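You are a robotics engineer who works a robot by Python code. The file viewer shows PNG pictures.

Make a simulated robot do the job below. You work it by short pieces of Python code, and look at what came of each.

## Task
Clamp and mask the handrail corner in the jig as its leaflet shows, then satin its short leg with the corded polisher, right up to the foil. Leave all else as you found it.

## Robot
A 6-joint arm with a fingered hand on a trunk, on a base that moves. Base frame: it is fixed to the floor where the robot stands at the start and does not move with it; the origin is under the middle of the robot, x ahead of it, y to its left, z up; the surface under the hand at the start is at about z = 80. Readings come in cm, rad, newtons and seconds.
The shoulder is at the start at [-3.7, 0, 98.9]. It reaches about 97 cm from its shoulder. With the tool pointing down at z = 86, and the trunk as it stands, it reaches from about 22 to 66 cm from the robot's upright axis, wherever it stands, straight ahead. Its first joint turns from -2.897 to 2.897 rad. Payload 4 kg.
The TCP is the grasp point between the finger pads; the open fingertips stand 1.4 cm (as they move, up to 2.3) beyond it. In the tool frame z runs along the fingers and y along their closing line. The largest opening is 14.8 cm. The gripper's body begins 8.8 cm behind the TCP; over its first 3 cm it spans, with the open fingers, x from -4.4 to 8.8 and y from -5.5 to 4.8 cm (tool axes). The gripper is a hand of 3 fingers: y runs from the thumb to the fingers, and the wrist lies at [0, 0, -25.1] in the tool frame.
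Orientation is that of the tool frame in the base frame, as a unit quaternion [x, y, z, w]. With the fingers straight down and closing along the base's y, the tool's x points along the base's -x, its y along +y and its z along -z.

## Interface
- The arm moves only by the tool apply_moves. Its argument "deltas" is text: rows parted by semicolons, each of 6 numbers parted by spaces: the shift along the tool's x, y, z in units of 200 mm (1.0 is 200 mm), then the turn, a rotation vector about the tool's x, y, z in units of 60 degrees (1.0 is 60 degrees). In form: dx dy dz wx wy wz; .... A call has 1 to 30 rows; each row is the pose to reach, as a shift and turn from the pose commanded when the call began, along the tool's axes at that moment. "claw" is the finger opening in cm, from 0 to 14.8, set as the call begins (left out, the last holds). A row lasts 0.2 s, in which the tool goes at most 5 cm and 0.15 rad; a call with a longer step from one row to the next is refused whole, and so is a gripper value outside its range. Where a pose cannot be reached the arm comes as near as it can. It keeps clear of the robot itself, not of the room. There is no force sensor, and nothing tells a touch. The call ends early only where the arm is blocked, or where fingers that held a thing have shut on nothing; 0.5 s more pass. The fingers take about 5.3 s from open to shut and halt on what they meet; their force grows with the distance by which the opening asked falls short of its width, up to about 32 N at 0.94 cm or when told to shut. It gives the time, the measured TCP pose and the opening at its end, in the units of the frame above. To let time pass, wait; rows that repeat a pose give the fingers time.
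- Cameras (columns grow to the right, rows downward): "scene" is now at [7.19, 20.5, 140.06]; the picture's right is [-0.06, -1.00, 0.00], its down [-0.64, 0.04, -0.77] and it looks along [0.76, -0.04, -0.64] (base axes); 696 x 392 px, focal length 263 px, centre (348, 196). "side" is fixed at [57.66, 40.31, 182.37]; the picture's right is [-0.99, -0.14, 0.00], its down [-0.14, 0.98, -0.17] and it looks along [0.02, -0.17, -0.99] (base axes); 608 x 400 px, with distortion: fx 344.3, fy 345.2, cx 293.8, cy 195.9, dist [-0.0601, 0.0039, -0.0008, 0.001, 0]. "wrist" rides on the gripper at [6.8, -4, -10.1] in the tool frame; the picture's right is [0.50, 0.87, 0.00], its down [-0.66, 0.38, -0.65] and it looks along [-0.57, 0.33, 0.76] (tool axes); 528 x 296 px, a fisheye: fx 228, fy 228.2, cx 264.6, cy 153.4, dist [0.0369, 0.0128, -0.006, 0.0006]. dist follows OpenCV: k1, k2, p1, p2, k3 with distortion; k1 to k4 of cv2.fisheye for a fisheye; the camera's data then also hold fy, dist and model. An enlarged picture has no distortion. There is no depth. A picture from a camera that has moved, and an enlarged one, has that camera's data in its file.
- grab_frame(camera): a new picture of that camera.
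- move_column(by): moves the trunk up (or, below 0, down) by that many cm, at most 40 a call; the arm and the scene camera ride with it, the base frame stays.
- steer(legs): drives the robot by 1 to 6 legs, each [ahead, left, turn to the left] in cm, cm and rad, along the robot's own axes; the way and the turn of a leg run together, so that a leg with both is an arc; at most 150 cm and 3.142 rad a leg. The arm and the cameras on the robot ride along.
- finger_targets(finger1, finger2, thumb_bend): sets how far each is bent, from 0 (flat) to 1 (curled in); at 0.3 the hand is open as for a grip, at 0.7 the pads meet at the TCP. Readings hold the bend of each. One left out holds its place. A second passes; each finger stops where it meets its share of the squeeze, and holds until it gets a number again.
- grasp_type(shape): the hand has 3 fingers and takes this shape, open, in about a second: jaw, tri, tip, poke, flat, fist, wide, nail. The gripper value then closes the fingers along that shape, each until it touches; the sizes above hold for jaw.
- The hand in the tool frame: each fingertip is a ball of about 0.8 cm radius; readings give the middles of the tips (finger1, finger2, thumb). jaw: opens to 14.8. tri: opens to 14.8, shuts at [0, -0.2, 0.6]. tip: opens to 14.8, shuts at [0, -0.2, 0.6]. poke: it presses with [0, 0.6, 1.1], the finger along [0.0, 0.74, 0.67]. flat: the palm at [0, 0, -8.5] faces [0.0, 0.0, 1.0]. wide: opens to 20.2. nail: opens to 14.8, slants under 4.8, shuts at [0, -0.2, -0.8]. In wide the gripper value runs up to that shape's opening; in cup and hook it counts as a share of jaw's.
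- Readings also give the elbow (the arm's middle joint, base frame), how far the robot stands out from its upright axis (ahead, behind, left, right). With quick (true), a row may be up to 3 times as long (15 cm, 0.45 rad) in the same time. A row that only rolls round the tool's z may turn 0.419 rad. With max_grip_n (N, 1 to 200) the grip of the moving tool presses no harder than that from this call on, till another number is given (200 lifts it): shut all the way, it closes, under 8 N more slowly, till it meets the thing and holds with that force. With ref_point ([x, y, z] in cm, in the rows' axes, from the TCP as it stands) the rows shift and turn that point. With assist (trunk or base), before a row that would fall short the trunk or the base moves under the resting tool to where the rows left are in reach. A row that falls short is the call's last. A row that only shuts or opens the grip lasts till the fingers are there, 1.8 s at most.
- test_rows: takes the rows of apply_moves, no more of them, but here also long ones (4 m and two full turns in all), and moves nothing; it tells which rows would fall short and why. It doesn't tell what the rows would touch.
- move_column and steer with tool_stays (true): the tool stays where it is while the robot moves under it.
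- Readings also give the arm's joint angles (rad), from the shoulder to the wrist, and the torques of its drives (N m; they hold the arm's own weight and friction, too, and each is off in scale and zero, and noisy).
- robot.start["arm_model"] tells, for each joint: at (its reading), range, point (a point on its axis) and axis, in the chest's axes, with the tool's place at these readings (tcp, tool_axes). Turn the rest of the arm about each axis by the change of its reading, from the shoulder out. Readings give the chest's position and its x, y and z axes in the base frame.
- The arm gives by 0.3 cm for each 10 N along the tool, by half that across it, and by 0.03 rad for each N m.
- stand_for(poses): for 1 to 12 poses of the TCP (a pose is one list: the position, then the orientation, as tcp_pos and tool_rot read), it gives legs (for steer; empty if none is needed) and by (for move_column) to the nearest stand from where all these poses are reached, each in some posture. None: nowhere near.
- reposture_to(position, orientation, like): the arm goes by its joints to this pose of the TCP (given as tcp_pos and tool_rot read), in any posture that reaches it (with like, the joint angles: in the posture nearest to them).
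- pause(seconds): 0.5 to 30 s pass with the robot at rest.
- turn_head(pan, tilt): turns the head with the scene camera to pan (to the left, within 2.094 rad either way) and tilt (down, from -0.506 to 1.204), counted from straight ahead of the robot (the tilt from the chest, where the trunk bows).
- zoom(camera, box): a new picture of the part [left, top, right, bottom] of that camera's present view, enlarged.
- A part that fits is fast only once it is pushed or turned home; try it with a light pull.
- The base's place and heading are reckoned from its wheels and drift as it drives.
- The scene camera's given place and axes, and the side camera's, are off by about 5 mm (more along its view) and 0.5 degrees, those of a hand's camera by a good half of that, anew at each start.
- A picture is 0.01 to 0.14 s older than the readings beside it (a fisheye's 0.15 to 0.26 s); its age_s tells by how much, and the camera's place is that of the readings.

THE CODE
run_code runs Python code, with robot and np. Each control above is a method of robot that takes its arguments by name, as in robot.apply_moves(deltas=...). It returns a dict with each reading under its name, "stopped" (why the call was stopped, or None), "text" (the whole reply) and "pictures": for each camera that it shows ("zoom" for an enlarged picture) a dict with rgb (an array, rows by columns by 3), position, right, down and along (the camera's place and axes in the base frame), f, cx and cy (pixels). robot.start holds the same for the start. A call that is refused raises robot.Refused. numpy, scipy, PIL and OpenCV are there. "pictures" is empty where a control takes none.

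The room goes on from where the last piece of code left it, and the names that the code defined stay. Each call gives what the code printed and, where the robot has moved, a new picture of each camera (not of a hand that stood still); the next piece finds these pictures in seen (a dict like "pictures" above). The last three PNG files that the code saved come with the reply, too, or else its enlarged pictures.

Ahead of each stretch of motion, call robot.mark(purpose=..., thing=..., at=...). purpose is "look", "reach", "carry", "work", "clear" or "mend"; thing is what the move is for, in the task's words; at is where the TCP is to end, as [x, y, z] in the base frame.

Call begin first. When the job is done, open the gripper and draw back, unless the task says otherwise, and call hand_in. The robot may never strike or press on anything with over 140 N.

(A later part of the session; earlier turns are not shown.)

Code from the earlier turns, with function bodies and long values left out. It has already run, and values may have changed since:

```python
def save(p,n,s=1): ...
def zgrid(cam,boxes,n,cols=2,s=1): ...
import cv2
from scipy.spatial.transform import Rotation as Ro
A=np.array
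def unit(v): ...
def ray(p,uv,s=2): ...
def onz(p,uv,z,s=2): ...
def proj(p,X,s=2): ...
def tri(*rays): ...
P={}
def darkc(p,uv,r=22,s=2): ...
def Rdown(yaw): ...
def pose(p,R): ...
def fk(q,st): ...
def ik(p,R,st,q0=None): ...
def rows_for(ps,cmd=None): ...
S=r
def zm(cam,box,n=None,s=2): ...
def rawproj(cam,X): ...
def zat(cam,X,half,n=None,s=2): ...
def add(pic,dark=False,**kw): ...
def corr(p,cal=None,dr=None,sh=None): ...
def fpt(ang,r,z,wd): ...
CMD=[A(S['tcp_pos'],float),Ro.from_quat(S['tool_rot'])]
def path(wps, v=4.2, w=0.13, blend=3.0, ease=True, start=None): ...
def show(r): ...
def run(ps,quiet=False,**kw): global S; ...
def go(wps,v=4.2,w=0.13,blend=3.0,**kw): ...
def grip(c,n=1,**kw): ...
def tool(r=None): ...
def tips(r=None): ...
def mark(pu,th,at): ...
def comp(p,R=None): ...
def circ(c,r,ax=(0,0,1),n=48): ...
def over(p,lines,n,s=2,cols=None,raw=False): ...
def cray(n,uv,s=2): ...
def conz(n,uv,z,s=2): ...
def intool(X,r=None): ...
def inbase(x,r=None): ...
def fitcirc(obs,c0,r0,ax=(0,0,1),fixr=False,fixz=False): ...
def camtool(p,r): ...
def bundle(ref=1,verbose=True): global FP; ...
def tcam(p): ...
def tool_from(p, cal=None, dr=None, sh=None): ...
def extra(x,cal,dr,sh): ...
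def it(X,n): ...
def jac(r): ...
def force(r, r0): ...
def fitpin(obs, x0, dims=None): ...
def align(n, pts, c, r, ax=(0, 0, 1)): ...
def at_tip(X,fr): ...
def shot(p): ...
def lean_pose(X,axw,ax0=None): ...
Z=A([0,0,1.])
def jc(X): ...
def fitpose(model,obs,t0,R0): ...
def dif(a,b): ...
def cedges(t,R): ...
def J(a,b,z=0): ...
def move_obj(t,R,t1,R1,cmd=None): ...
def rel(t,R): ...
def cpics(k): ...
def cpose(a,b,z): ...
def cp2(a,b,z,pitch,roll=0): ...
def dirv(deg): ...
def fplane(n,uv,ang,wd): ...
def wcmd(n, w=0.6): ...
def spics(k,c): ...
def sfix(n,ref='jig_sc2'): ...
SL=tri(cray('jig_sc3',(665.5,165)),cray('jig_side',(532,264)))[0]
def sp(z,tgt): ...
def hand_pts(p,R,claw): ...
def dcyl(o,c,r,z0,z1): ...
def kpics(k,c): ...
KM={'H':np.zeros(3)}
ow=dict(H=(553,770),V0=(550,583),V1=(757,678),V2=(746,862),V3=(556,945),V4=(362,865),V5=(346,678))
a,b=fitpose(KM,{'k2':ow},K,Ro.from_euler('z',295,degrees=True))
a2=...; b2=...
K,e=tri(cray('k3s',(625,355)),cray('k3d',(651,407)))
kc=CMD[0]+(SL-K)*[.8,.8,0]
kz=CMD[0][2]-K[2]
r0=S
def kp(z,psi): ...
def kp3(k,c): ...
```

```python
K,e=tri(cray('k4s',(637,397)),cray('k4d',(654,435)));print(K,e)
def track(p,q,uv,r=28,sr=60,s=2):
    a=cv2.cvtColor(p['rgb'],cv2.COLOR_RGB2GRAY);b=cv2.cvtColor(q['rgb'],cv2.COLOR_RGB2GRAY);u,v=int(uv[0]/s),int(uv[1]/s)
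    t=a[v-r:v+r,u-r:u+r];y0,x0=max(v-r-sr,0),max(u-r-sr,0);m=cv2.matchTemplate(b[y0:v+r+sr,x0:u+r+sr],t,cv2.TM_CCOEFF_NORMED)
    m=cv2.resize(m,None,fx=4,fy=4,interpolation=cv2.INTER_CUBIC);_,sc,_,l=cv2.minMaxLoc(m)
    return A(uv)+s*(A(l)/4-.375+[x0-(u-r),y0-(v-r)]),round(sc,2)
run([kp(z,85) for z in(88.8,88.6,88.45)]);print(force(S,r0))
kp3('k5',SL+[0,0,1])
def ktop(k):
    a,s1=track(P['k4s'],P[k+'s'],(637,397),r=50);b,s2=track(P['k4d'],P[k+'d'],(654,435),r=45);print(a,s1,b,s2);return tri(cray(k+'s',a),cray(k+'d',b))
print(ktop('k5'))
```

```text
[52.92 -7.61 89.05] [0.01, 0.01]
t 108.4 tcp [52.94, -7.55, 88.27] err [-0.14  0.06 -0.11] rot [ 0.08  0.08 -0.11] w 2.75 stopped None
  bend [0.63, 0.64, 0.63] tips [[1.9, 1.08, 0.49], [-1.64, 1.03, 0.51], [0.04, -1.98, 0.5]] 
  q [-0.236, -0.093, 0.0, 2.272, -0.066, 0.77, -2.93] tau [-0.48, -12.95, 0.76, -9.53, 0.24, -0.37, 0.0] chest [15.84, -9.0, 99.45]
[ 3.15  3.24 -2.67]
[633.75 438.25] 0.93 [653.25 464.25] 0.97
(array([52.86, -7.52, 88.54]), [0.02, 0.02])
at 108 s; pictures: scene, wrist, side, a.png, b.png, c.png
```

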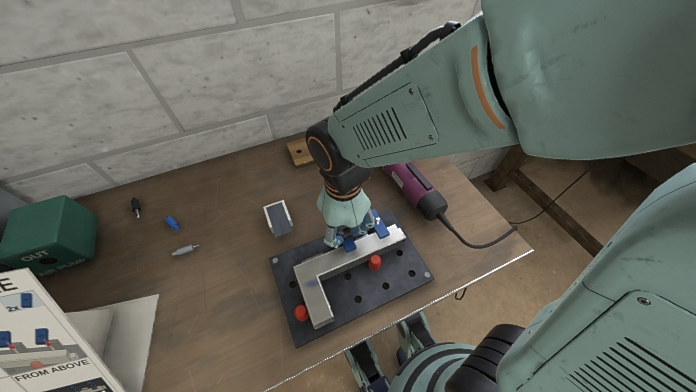

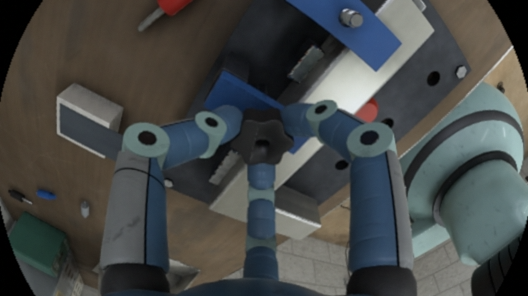

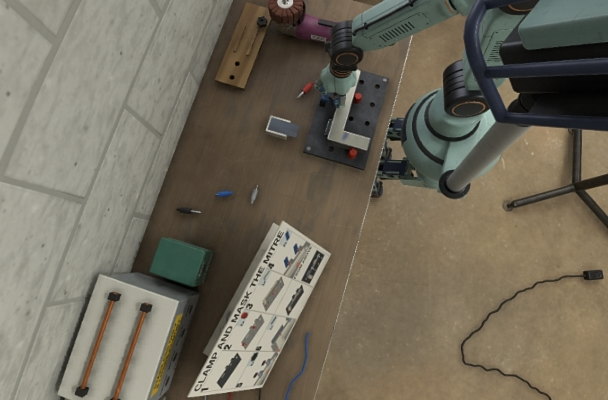

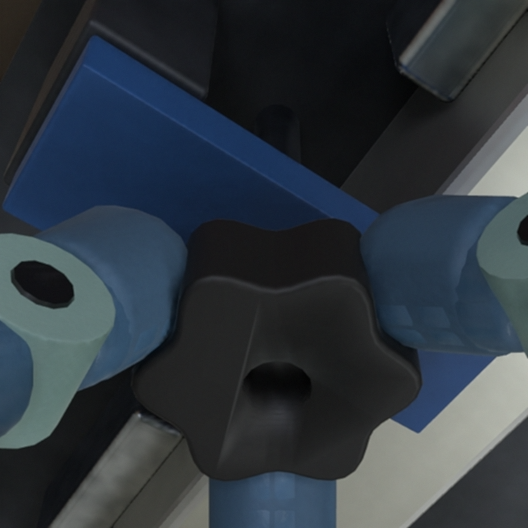

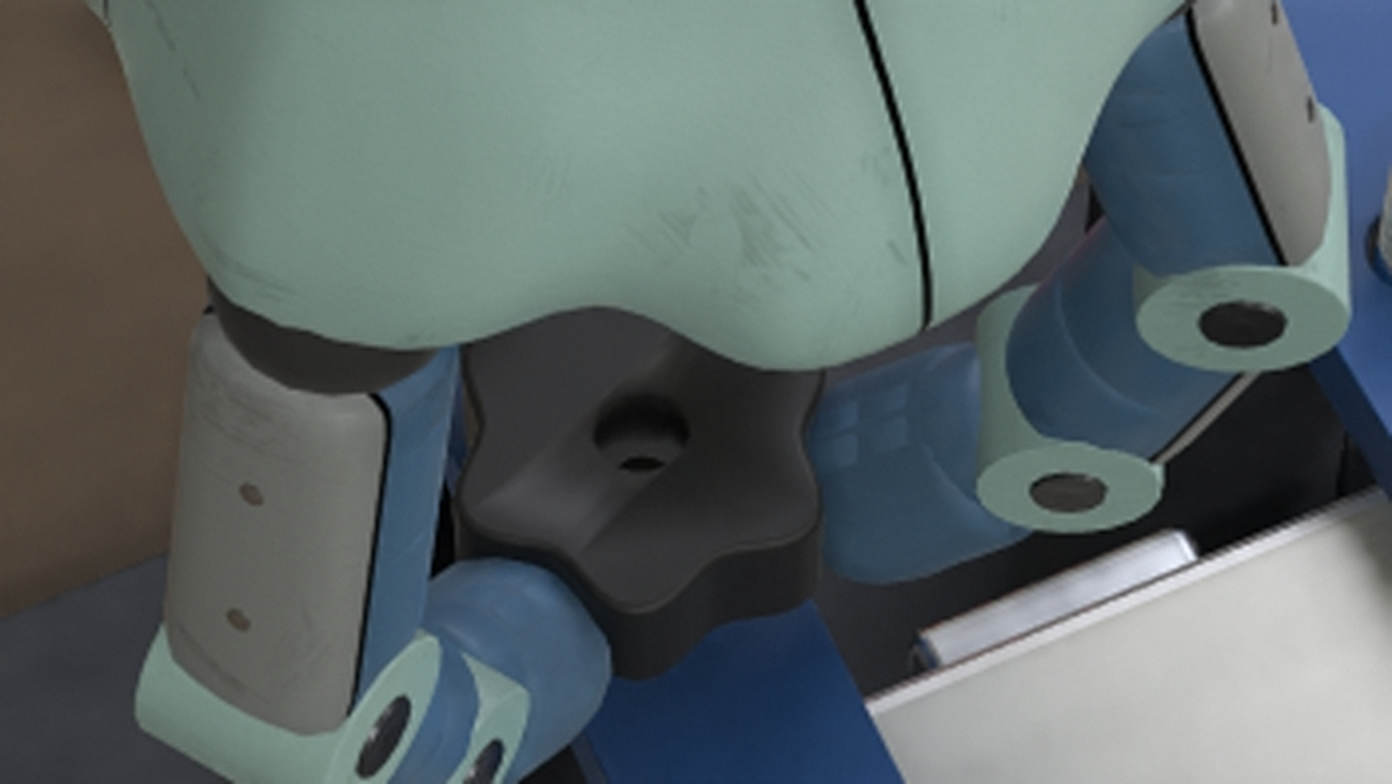

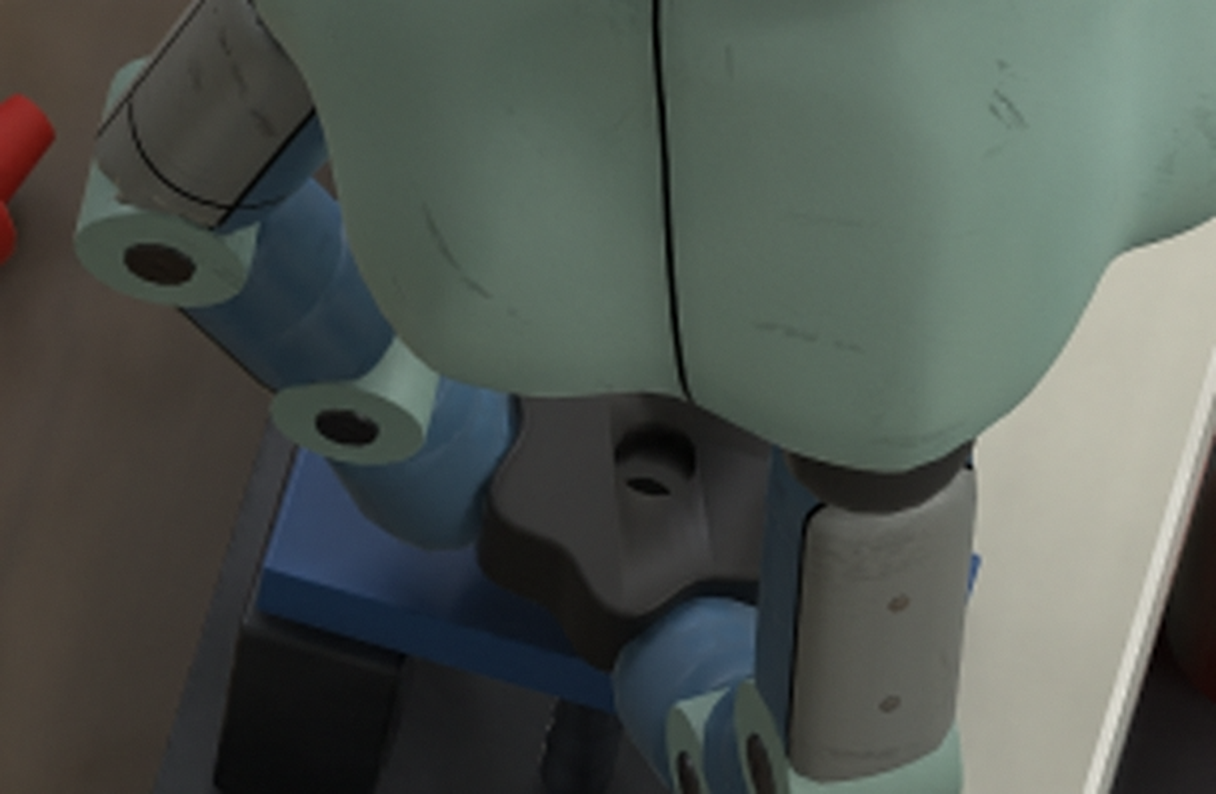

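```python
mark('work','star knob',SL+[0,0,.5])
kc=kc+[-.04,-.03,0]
def turn(p0,p1,z0,z1,step=17,**kw):
    n=int(np.ceil(abs(p1-p0)/step));return run([kp(z0+(z1-z0)*i/n,p0+(p1-p0)*i/n) for i in range(1,n+1)],**kw)
turn(85,-35,88.3,88.2);print(force(S,r0))
kp3('k6',SL+[0,0,1]);print(ktop('k6'))
```

```text
t 110.4 tcp [53.03, -7.71, 88.18] err [-0.01 -0.07  0.05] rot [-0.15  0.29 -0.06] w 2.82 stopped None
  bend [0.64, 0.64, 0.62] tips [[1.67, 0.99, 0.42], [-1.67, 0.98, 0.5], [0.04, -1.98, 0.5]] 
  q [-0.234, -0.089, 0.0, 2.272, -0.072, 0.768, -0.833] tau [-0.24, -10.97, 0.9, -7.96, 0.69, -0.4, 0.0] chest [15.81, -9.02, 99.45]
[ 3.08  3.36 -8.48]
[631.75 434.25] 0.72 [643.25 478.25] 0.79
(array([52.96, -7.5 , 88.39]), [0.05, 0.05])
at 110 s; pictures: scene, wrist, side, a.png, b.png, c.png
```

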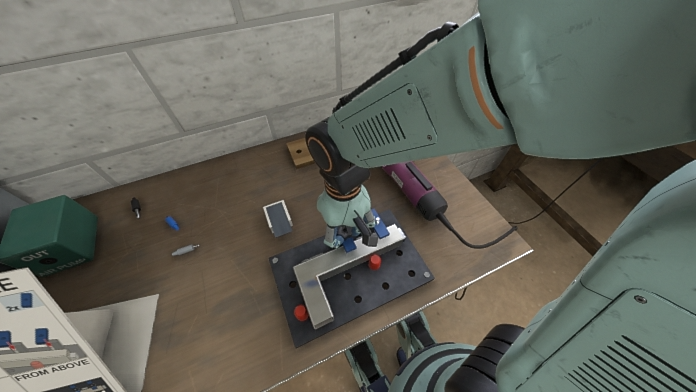

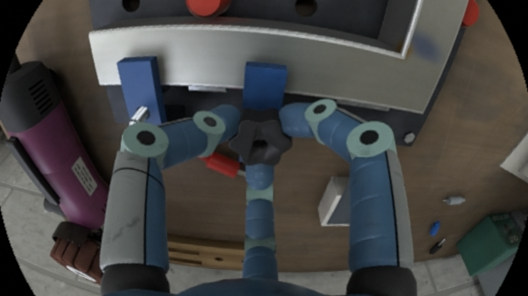

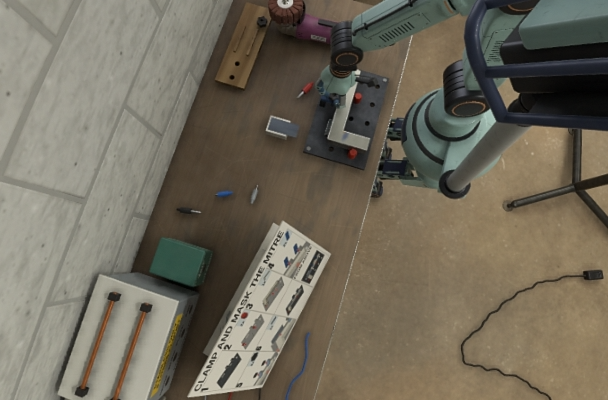

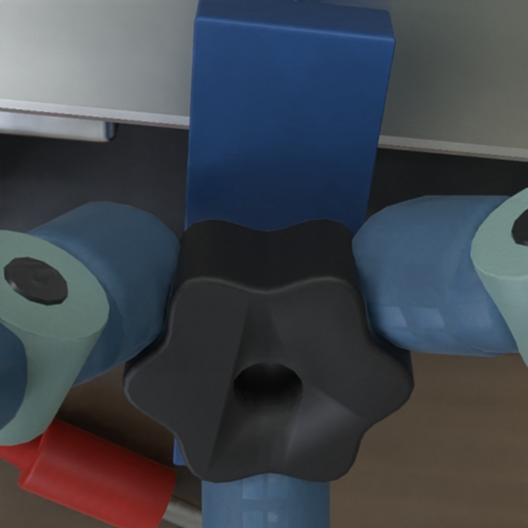

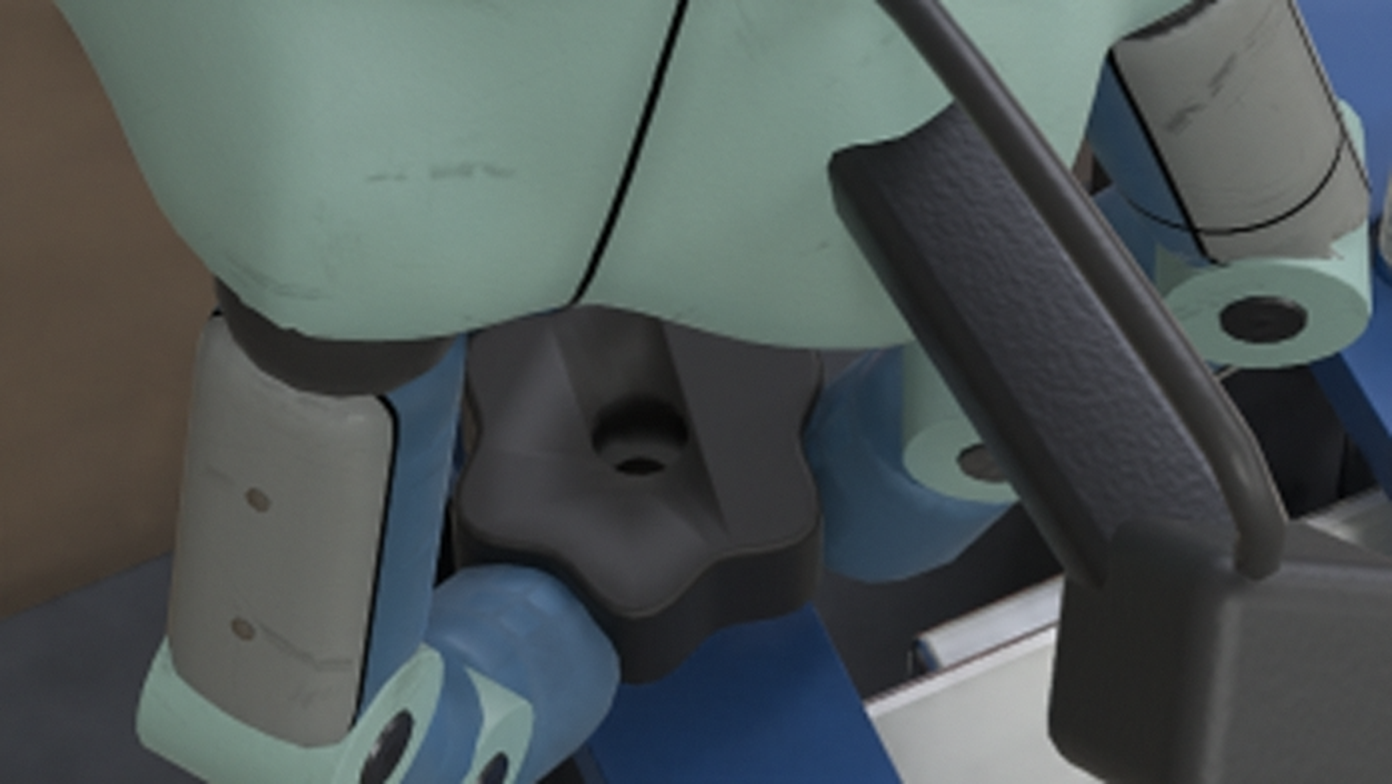

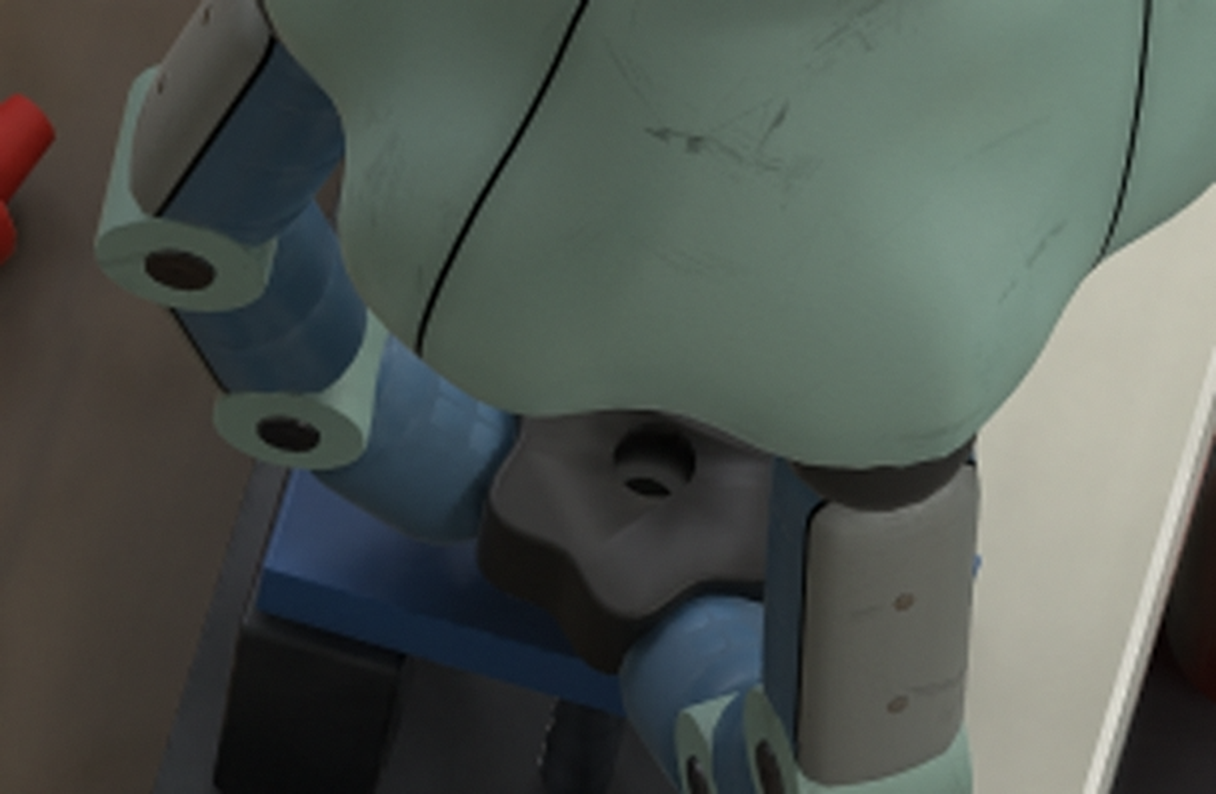

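```python
kc=kc+[-.07,-.05,0]
KS=dict(psi=-35.,z=88.3,tot=120.)
def screw(maxdeg,lo=-250,chunk=110):
    done=0
    while done<maxdeg-1:
        if KS['psi']<lo+5:
            KS['z']+=0;grip(4.6,quiet=True)
            turn(KS['psi'],KS['psi']+300,KS['z'],KS['z'],step=23.5,quiet=True);KS['psi']+=300
            grip(0,max_grip_n=25,quiet=True)
        d=min(chunk,KS['psi']-lo,maxdeg-done);z1=KS['z']-.125*d/360
        turn(KS['psi'],KS['psi']-d,KS['z'],z1,step=20,quiet=True);KS['psi']-=d;KS['z']=z1;KS['tot']+=d;done+=d
        ang=np.mean([((np.degrees(np.arctan2(t[1],t[0]))-a+180)%360-180) for t,a in zip(S['fingertips'],(30,150,270))])
        print(KS['tot'],'psi',KS['psi'],'tcp',S['tcp_pos'],'w',S['gripper_width'],'tau7',S['joint torques'][6],'lag',round(ang,1),'F',force(S,r0))
        if abs(S['joint torques'][6])>.22 or abs(ang)>9: return True
    return False
print(screw(215))
kp3('k7',SL+[0,0,1])
```

```text
230.0 psi -145.0 tcp [52.82, -7.7, 88.16] w 2.81 tau7 -0.01 lag -0.3 F [ 3.51  2.06 -3.7 ]
335.0 psi -250.0 tcp [52.73, -7.69, 88.24] w 2.81 tau7 0.04 lag -0.3 F [ 0.76  0.07 -5.88]
False
at 114 s; pictures: scene, wrist, side, a.png, b.png, c.png
```

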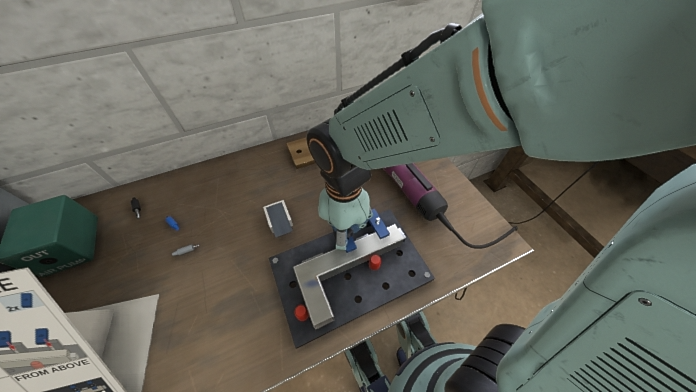

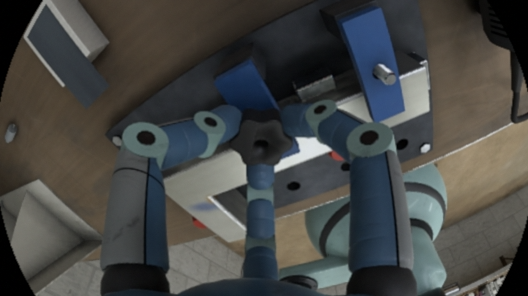

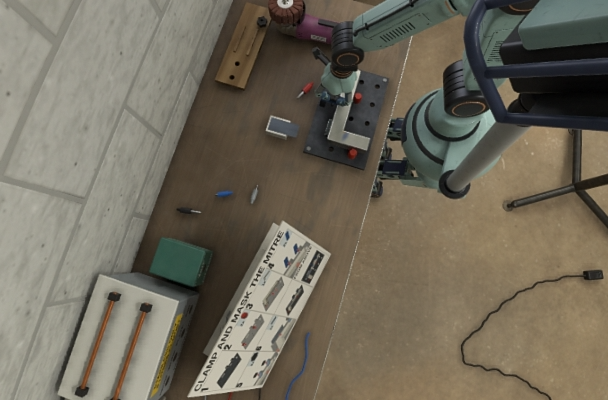

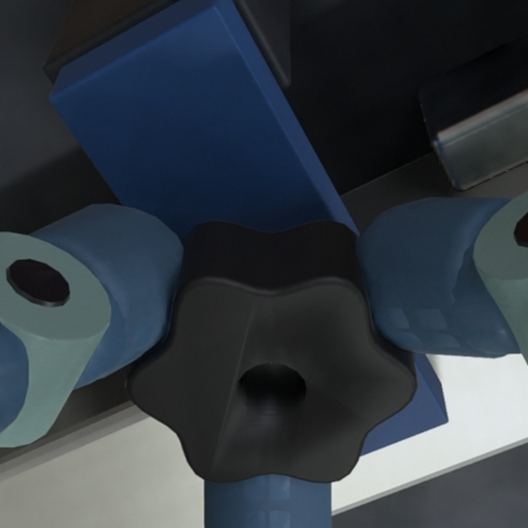

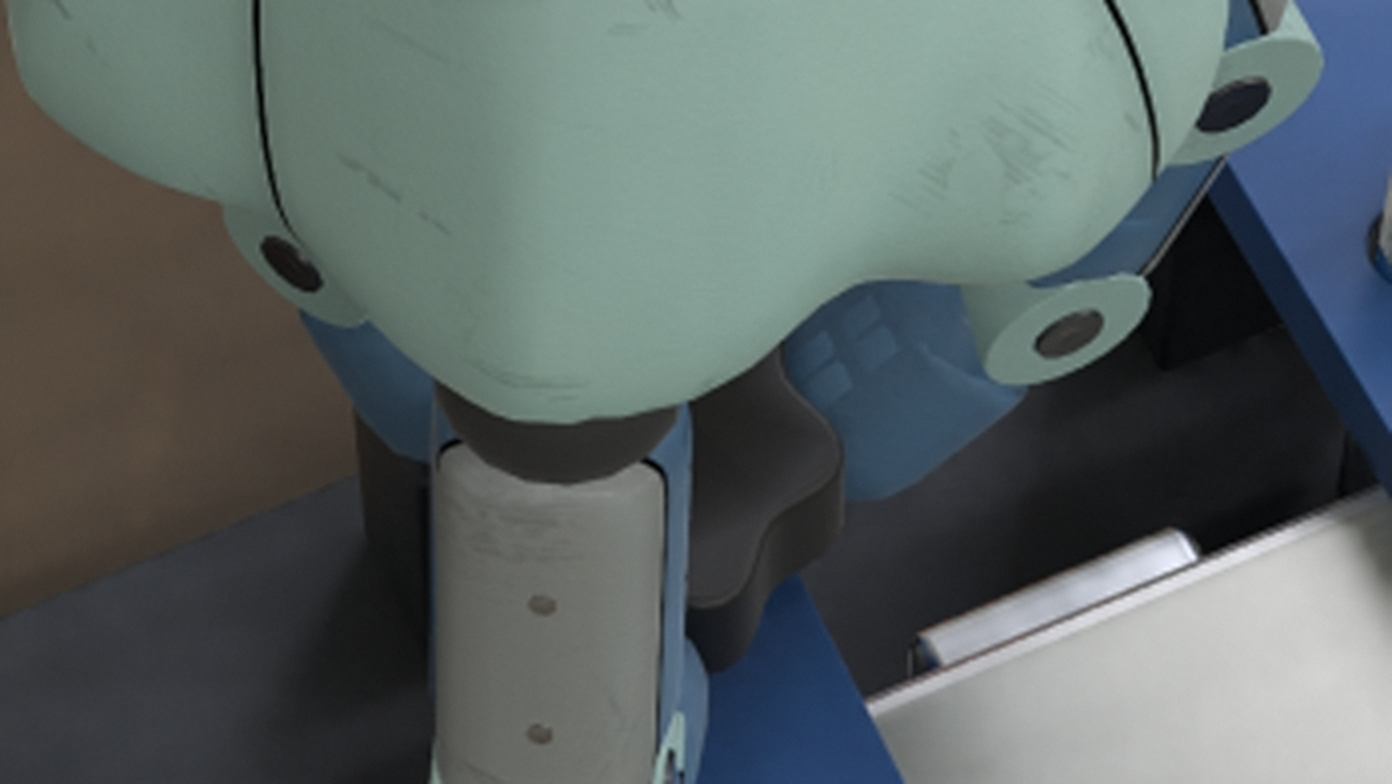

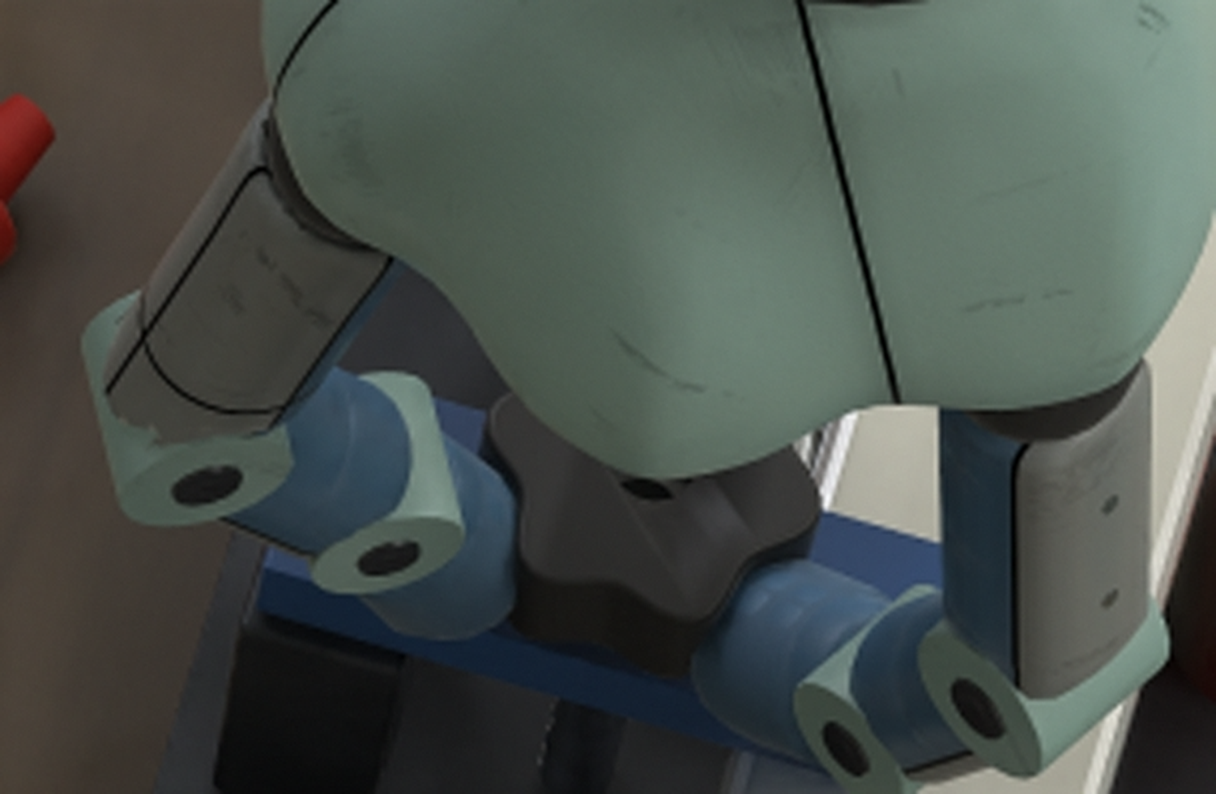

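```python
print(screw(205,chunk=105))
kp3('k8',SL+[0,0,1])
```

```text
440.0 psi -55.0 tcp [53.03, -7.67, 87.92] w 2.59 tau7 -0.04 lag 0.5 F [-0.77  1.19 11.  ]
540.0 psi -155.0 tcp [52.68, -7.74, 87.89] w 2.54 tau7 0.03 lag 0.4 F [ 1.94  3.21 11.2 ]
False
at 123 s; pictures: scene, wrist, side, a.png, b.png, c.png
```

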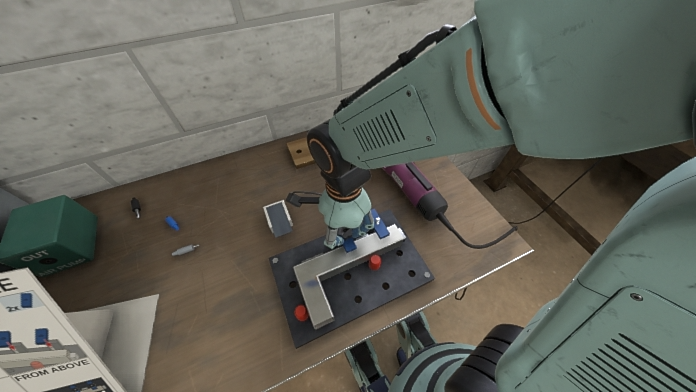

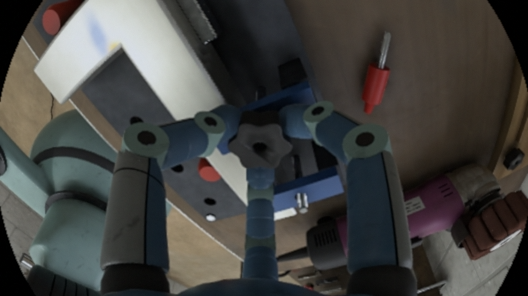

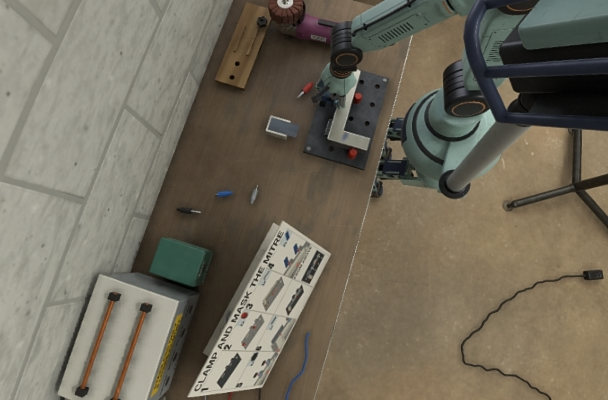

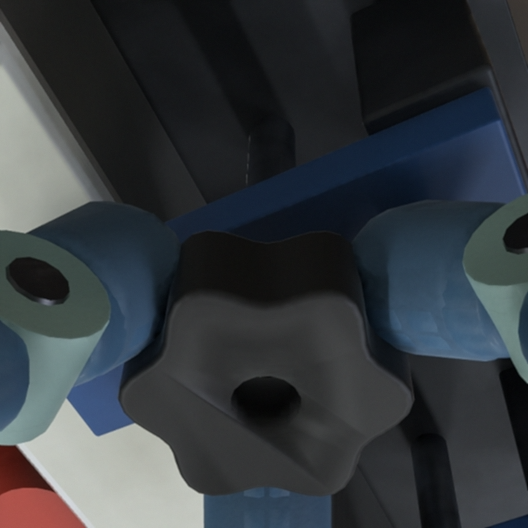

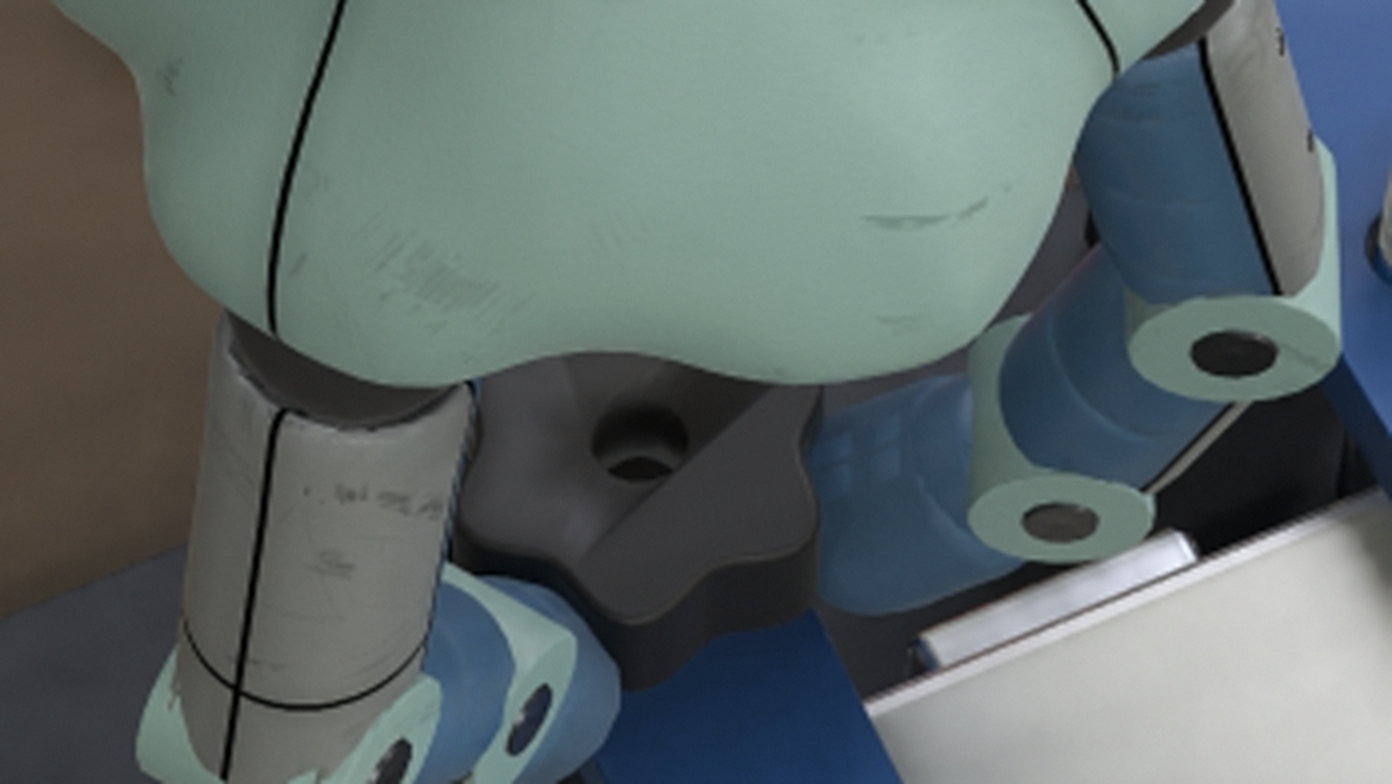

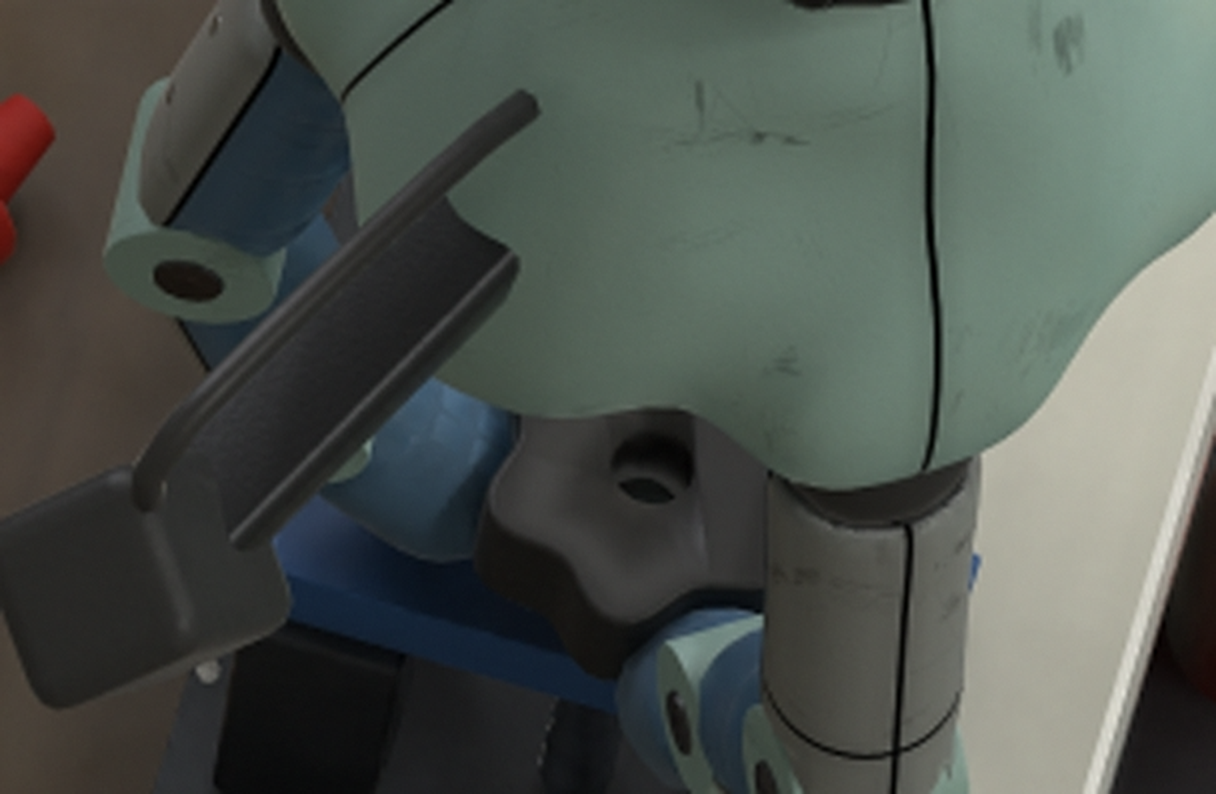

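```python
KS['z']-=.08
print(screw(95+300+300,chunk=100))
kp3('k9',SL+[0,0,1])
```

```text
635.0 psi -250.0 tcp [52.9, -7.54, 87.87] w 2.53 tau7 0.0 lag 1.1 F [4.81 1.76 3.8 ]
735.0 psi -50.0 tcp [52.91, -7.61, 87.89] w 2.5 tau7 0.02 lag 1.2 F [2.57 3.62 2.36]
835.0 psi -150.0 tcp [52.87, -7.64, 87.86] w 2.51 tau7 -0.01 lag 0.1 F [3.4  2.16 6.09]
935.0 psi -250.0 tcp [52.84, -7.6, 87.63] w 2.54 tau7 -0.05 lag 0.1 F [0.47 1.22 5.85]
1035.0 psi -50.0 tcp [52.9, -7.65, 87.63] w 2.82 tau7 0.03 lag -0.5 F [2.58 4.11 2.95]
1135.0 psi -150.0 tcp [52.94, -7.61, 87.73] w 2.81 tau7 -0.01 lag 0.7 F [4.92 2.24 5.61]
1235.0 psi -250.0 tcp [52.98, -7.56, 87.7] w 2.8 tau7 -0.02 lag -0.4 F [1.94 0.26 2.63]
False
at 145 s; pictures: scene, wrist, side, a.png, b.png, c.png
```

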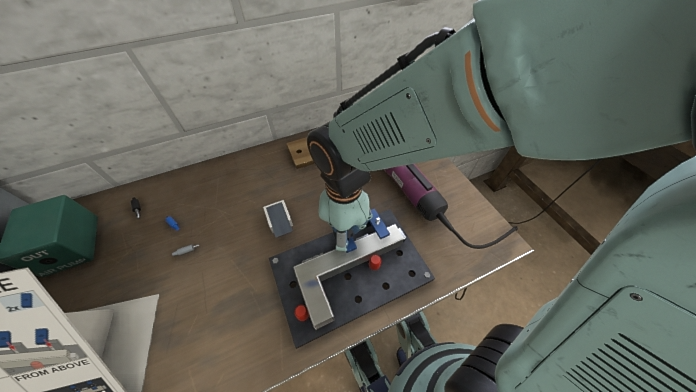

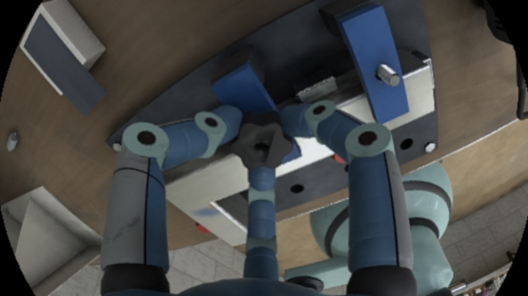

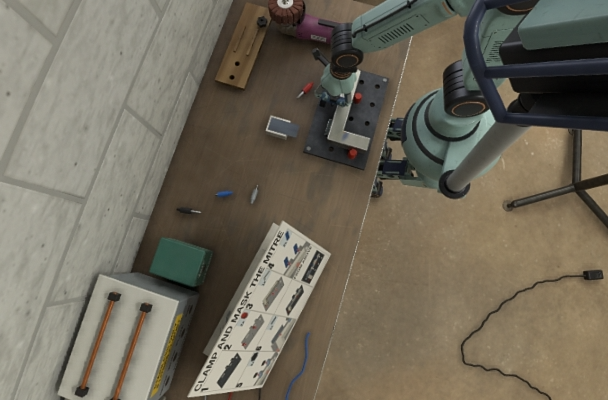

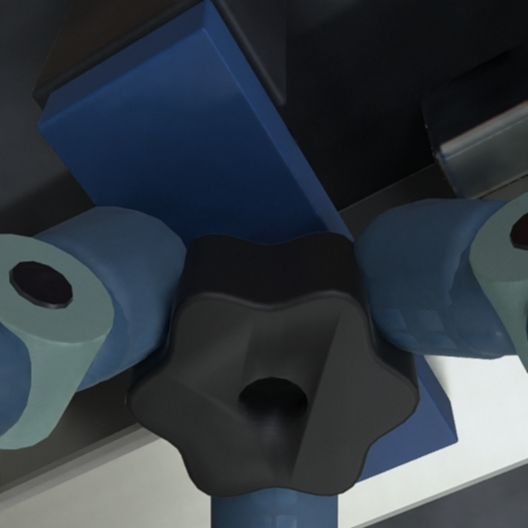

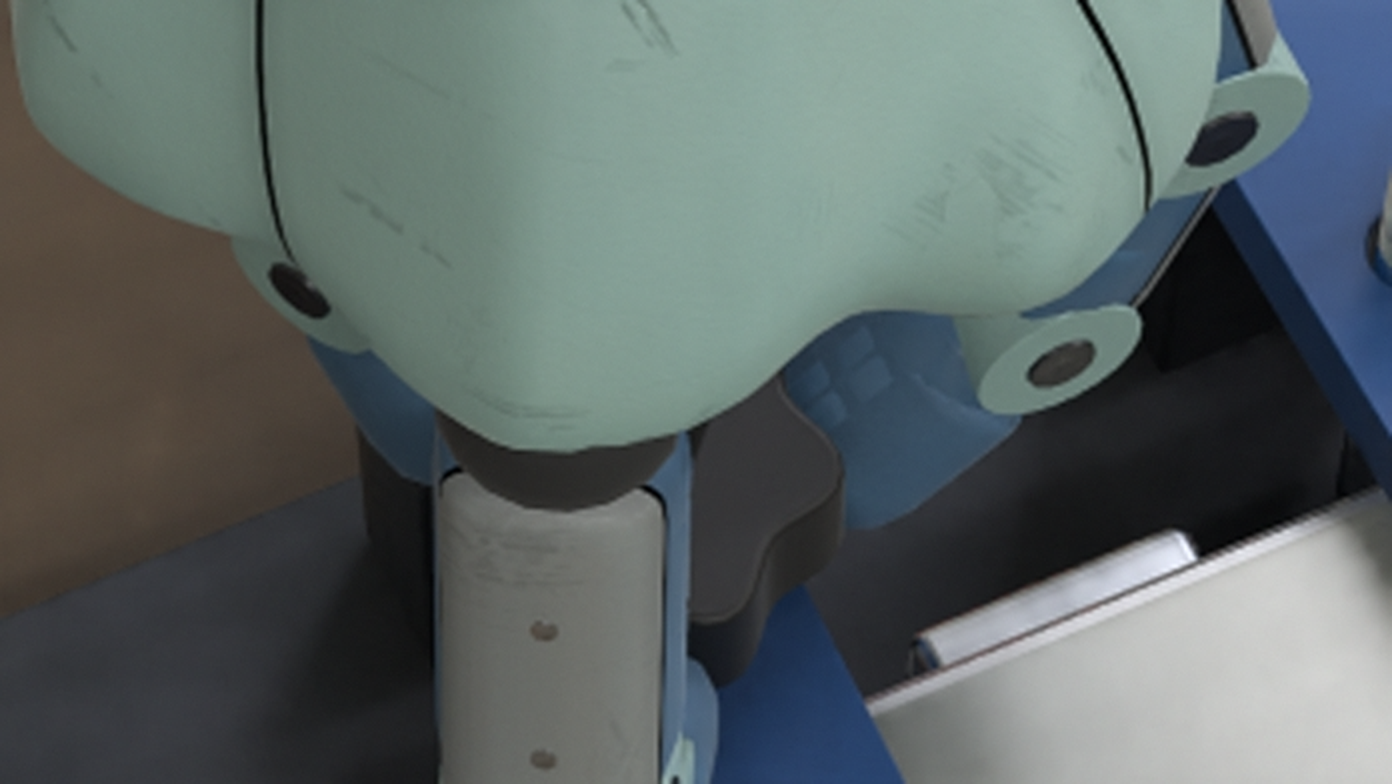

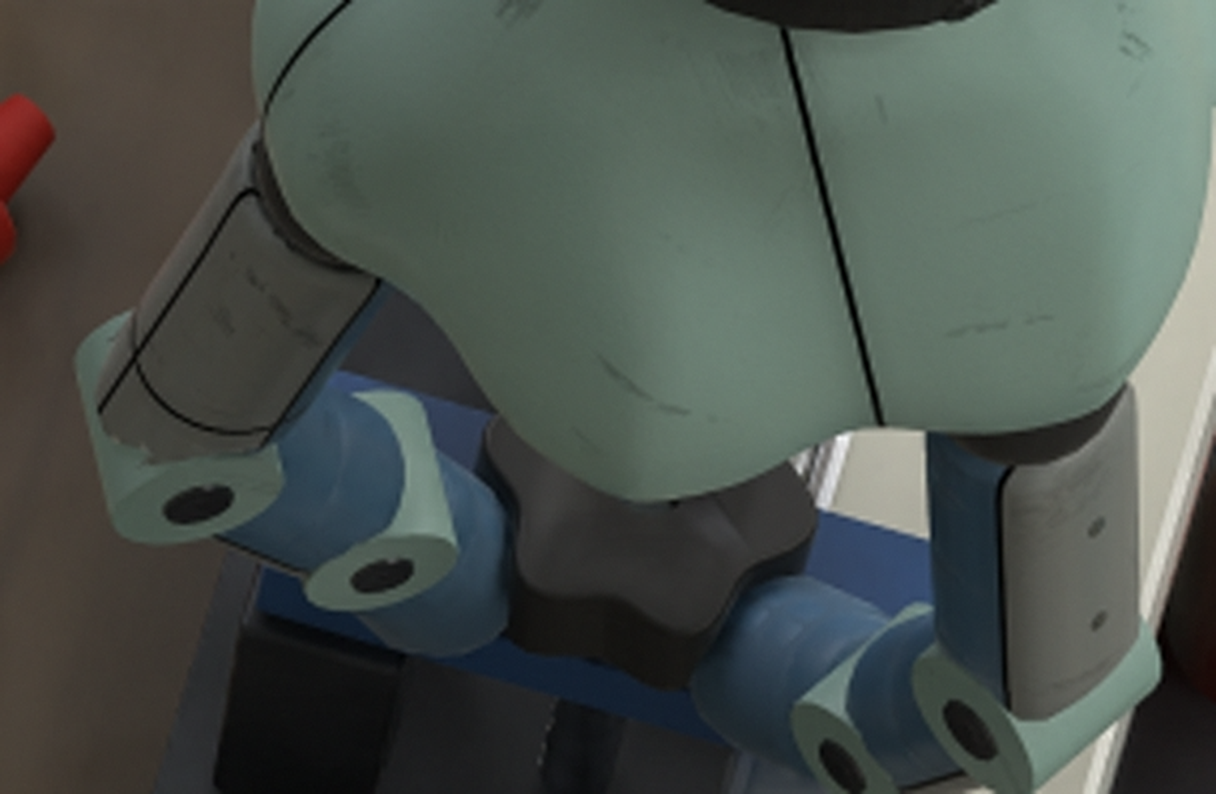

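```python
print(screw(300,chunk=60))
kp3('k9',SL+[0,0,1])
```

```text
1295.0 psi -10.0 tcp [52.96, -7.67, 87.71] w 2.59 tau7 0.02 lag 0.4 F [ 1.99  4.58 -2.31]
1355.0 psi -70.0 tcp [52.74, -7.68, 87.7] w 2.58 tau7 0.01 lag 0.4 F [1.23 3.64 2.1 ]
1415.0 psi -130.0 tcp [52.7, -7.63, 87.68] w 2.58 tau7 0.01 lag 0.4 F [2.09 3.   4.43]
1475.0 psi -190.0 tcp [52.89, -7.62, 87.71] w 2.58 tau7 0.07 lag -0.1 F [ 2.88 -1.08  2.81]
1535.0 psi -250.0 tcp [52.77, -7.24, 87.68] w 2.55 tau7 0.36 lag -13.8 F [ 2.29 -9.82  4.86]
True
at 156 s; pictures: scene, wrist, side, a.png, b.png, c.png
```

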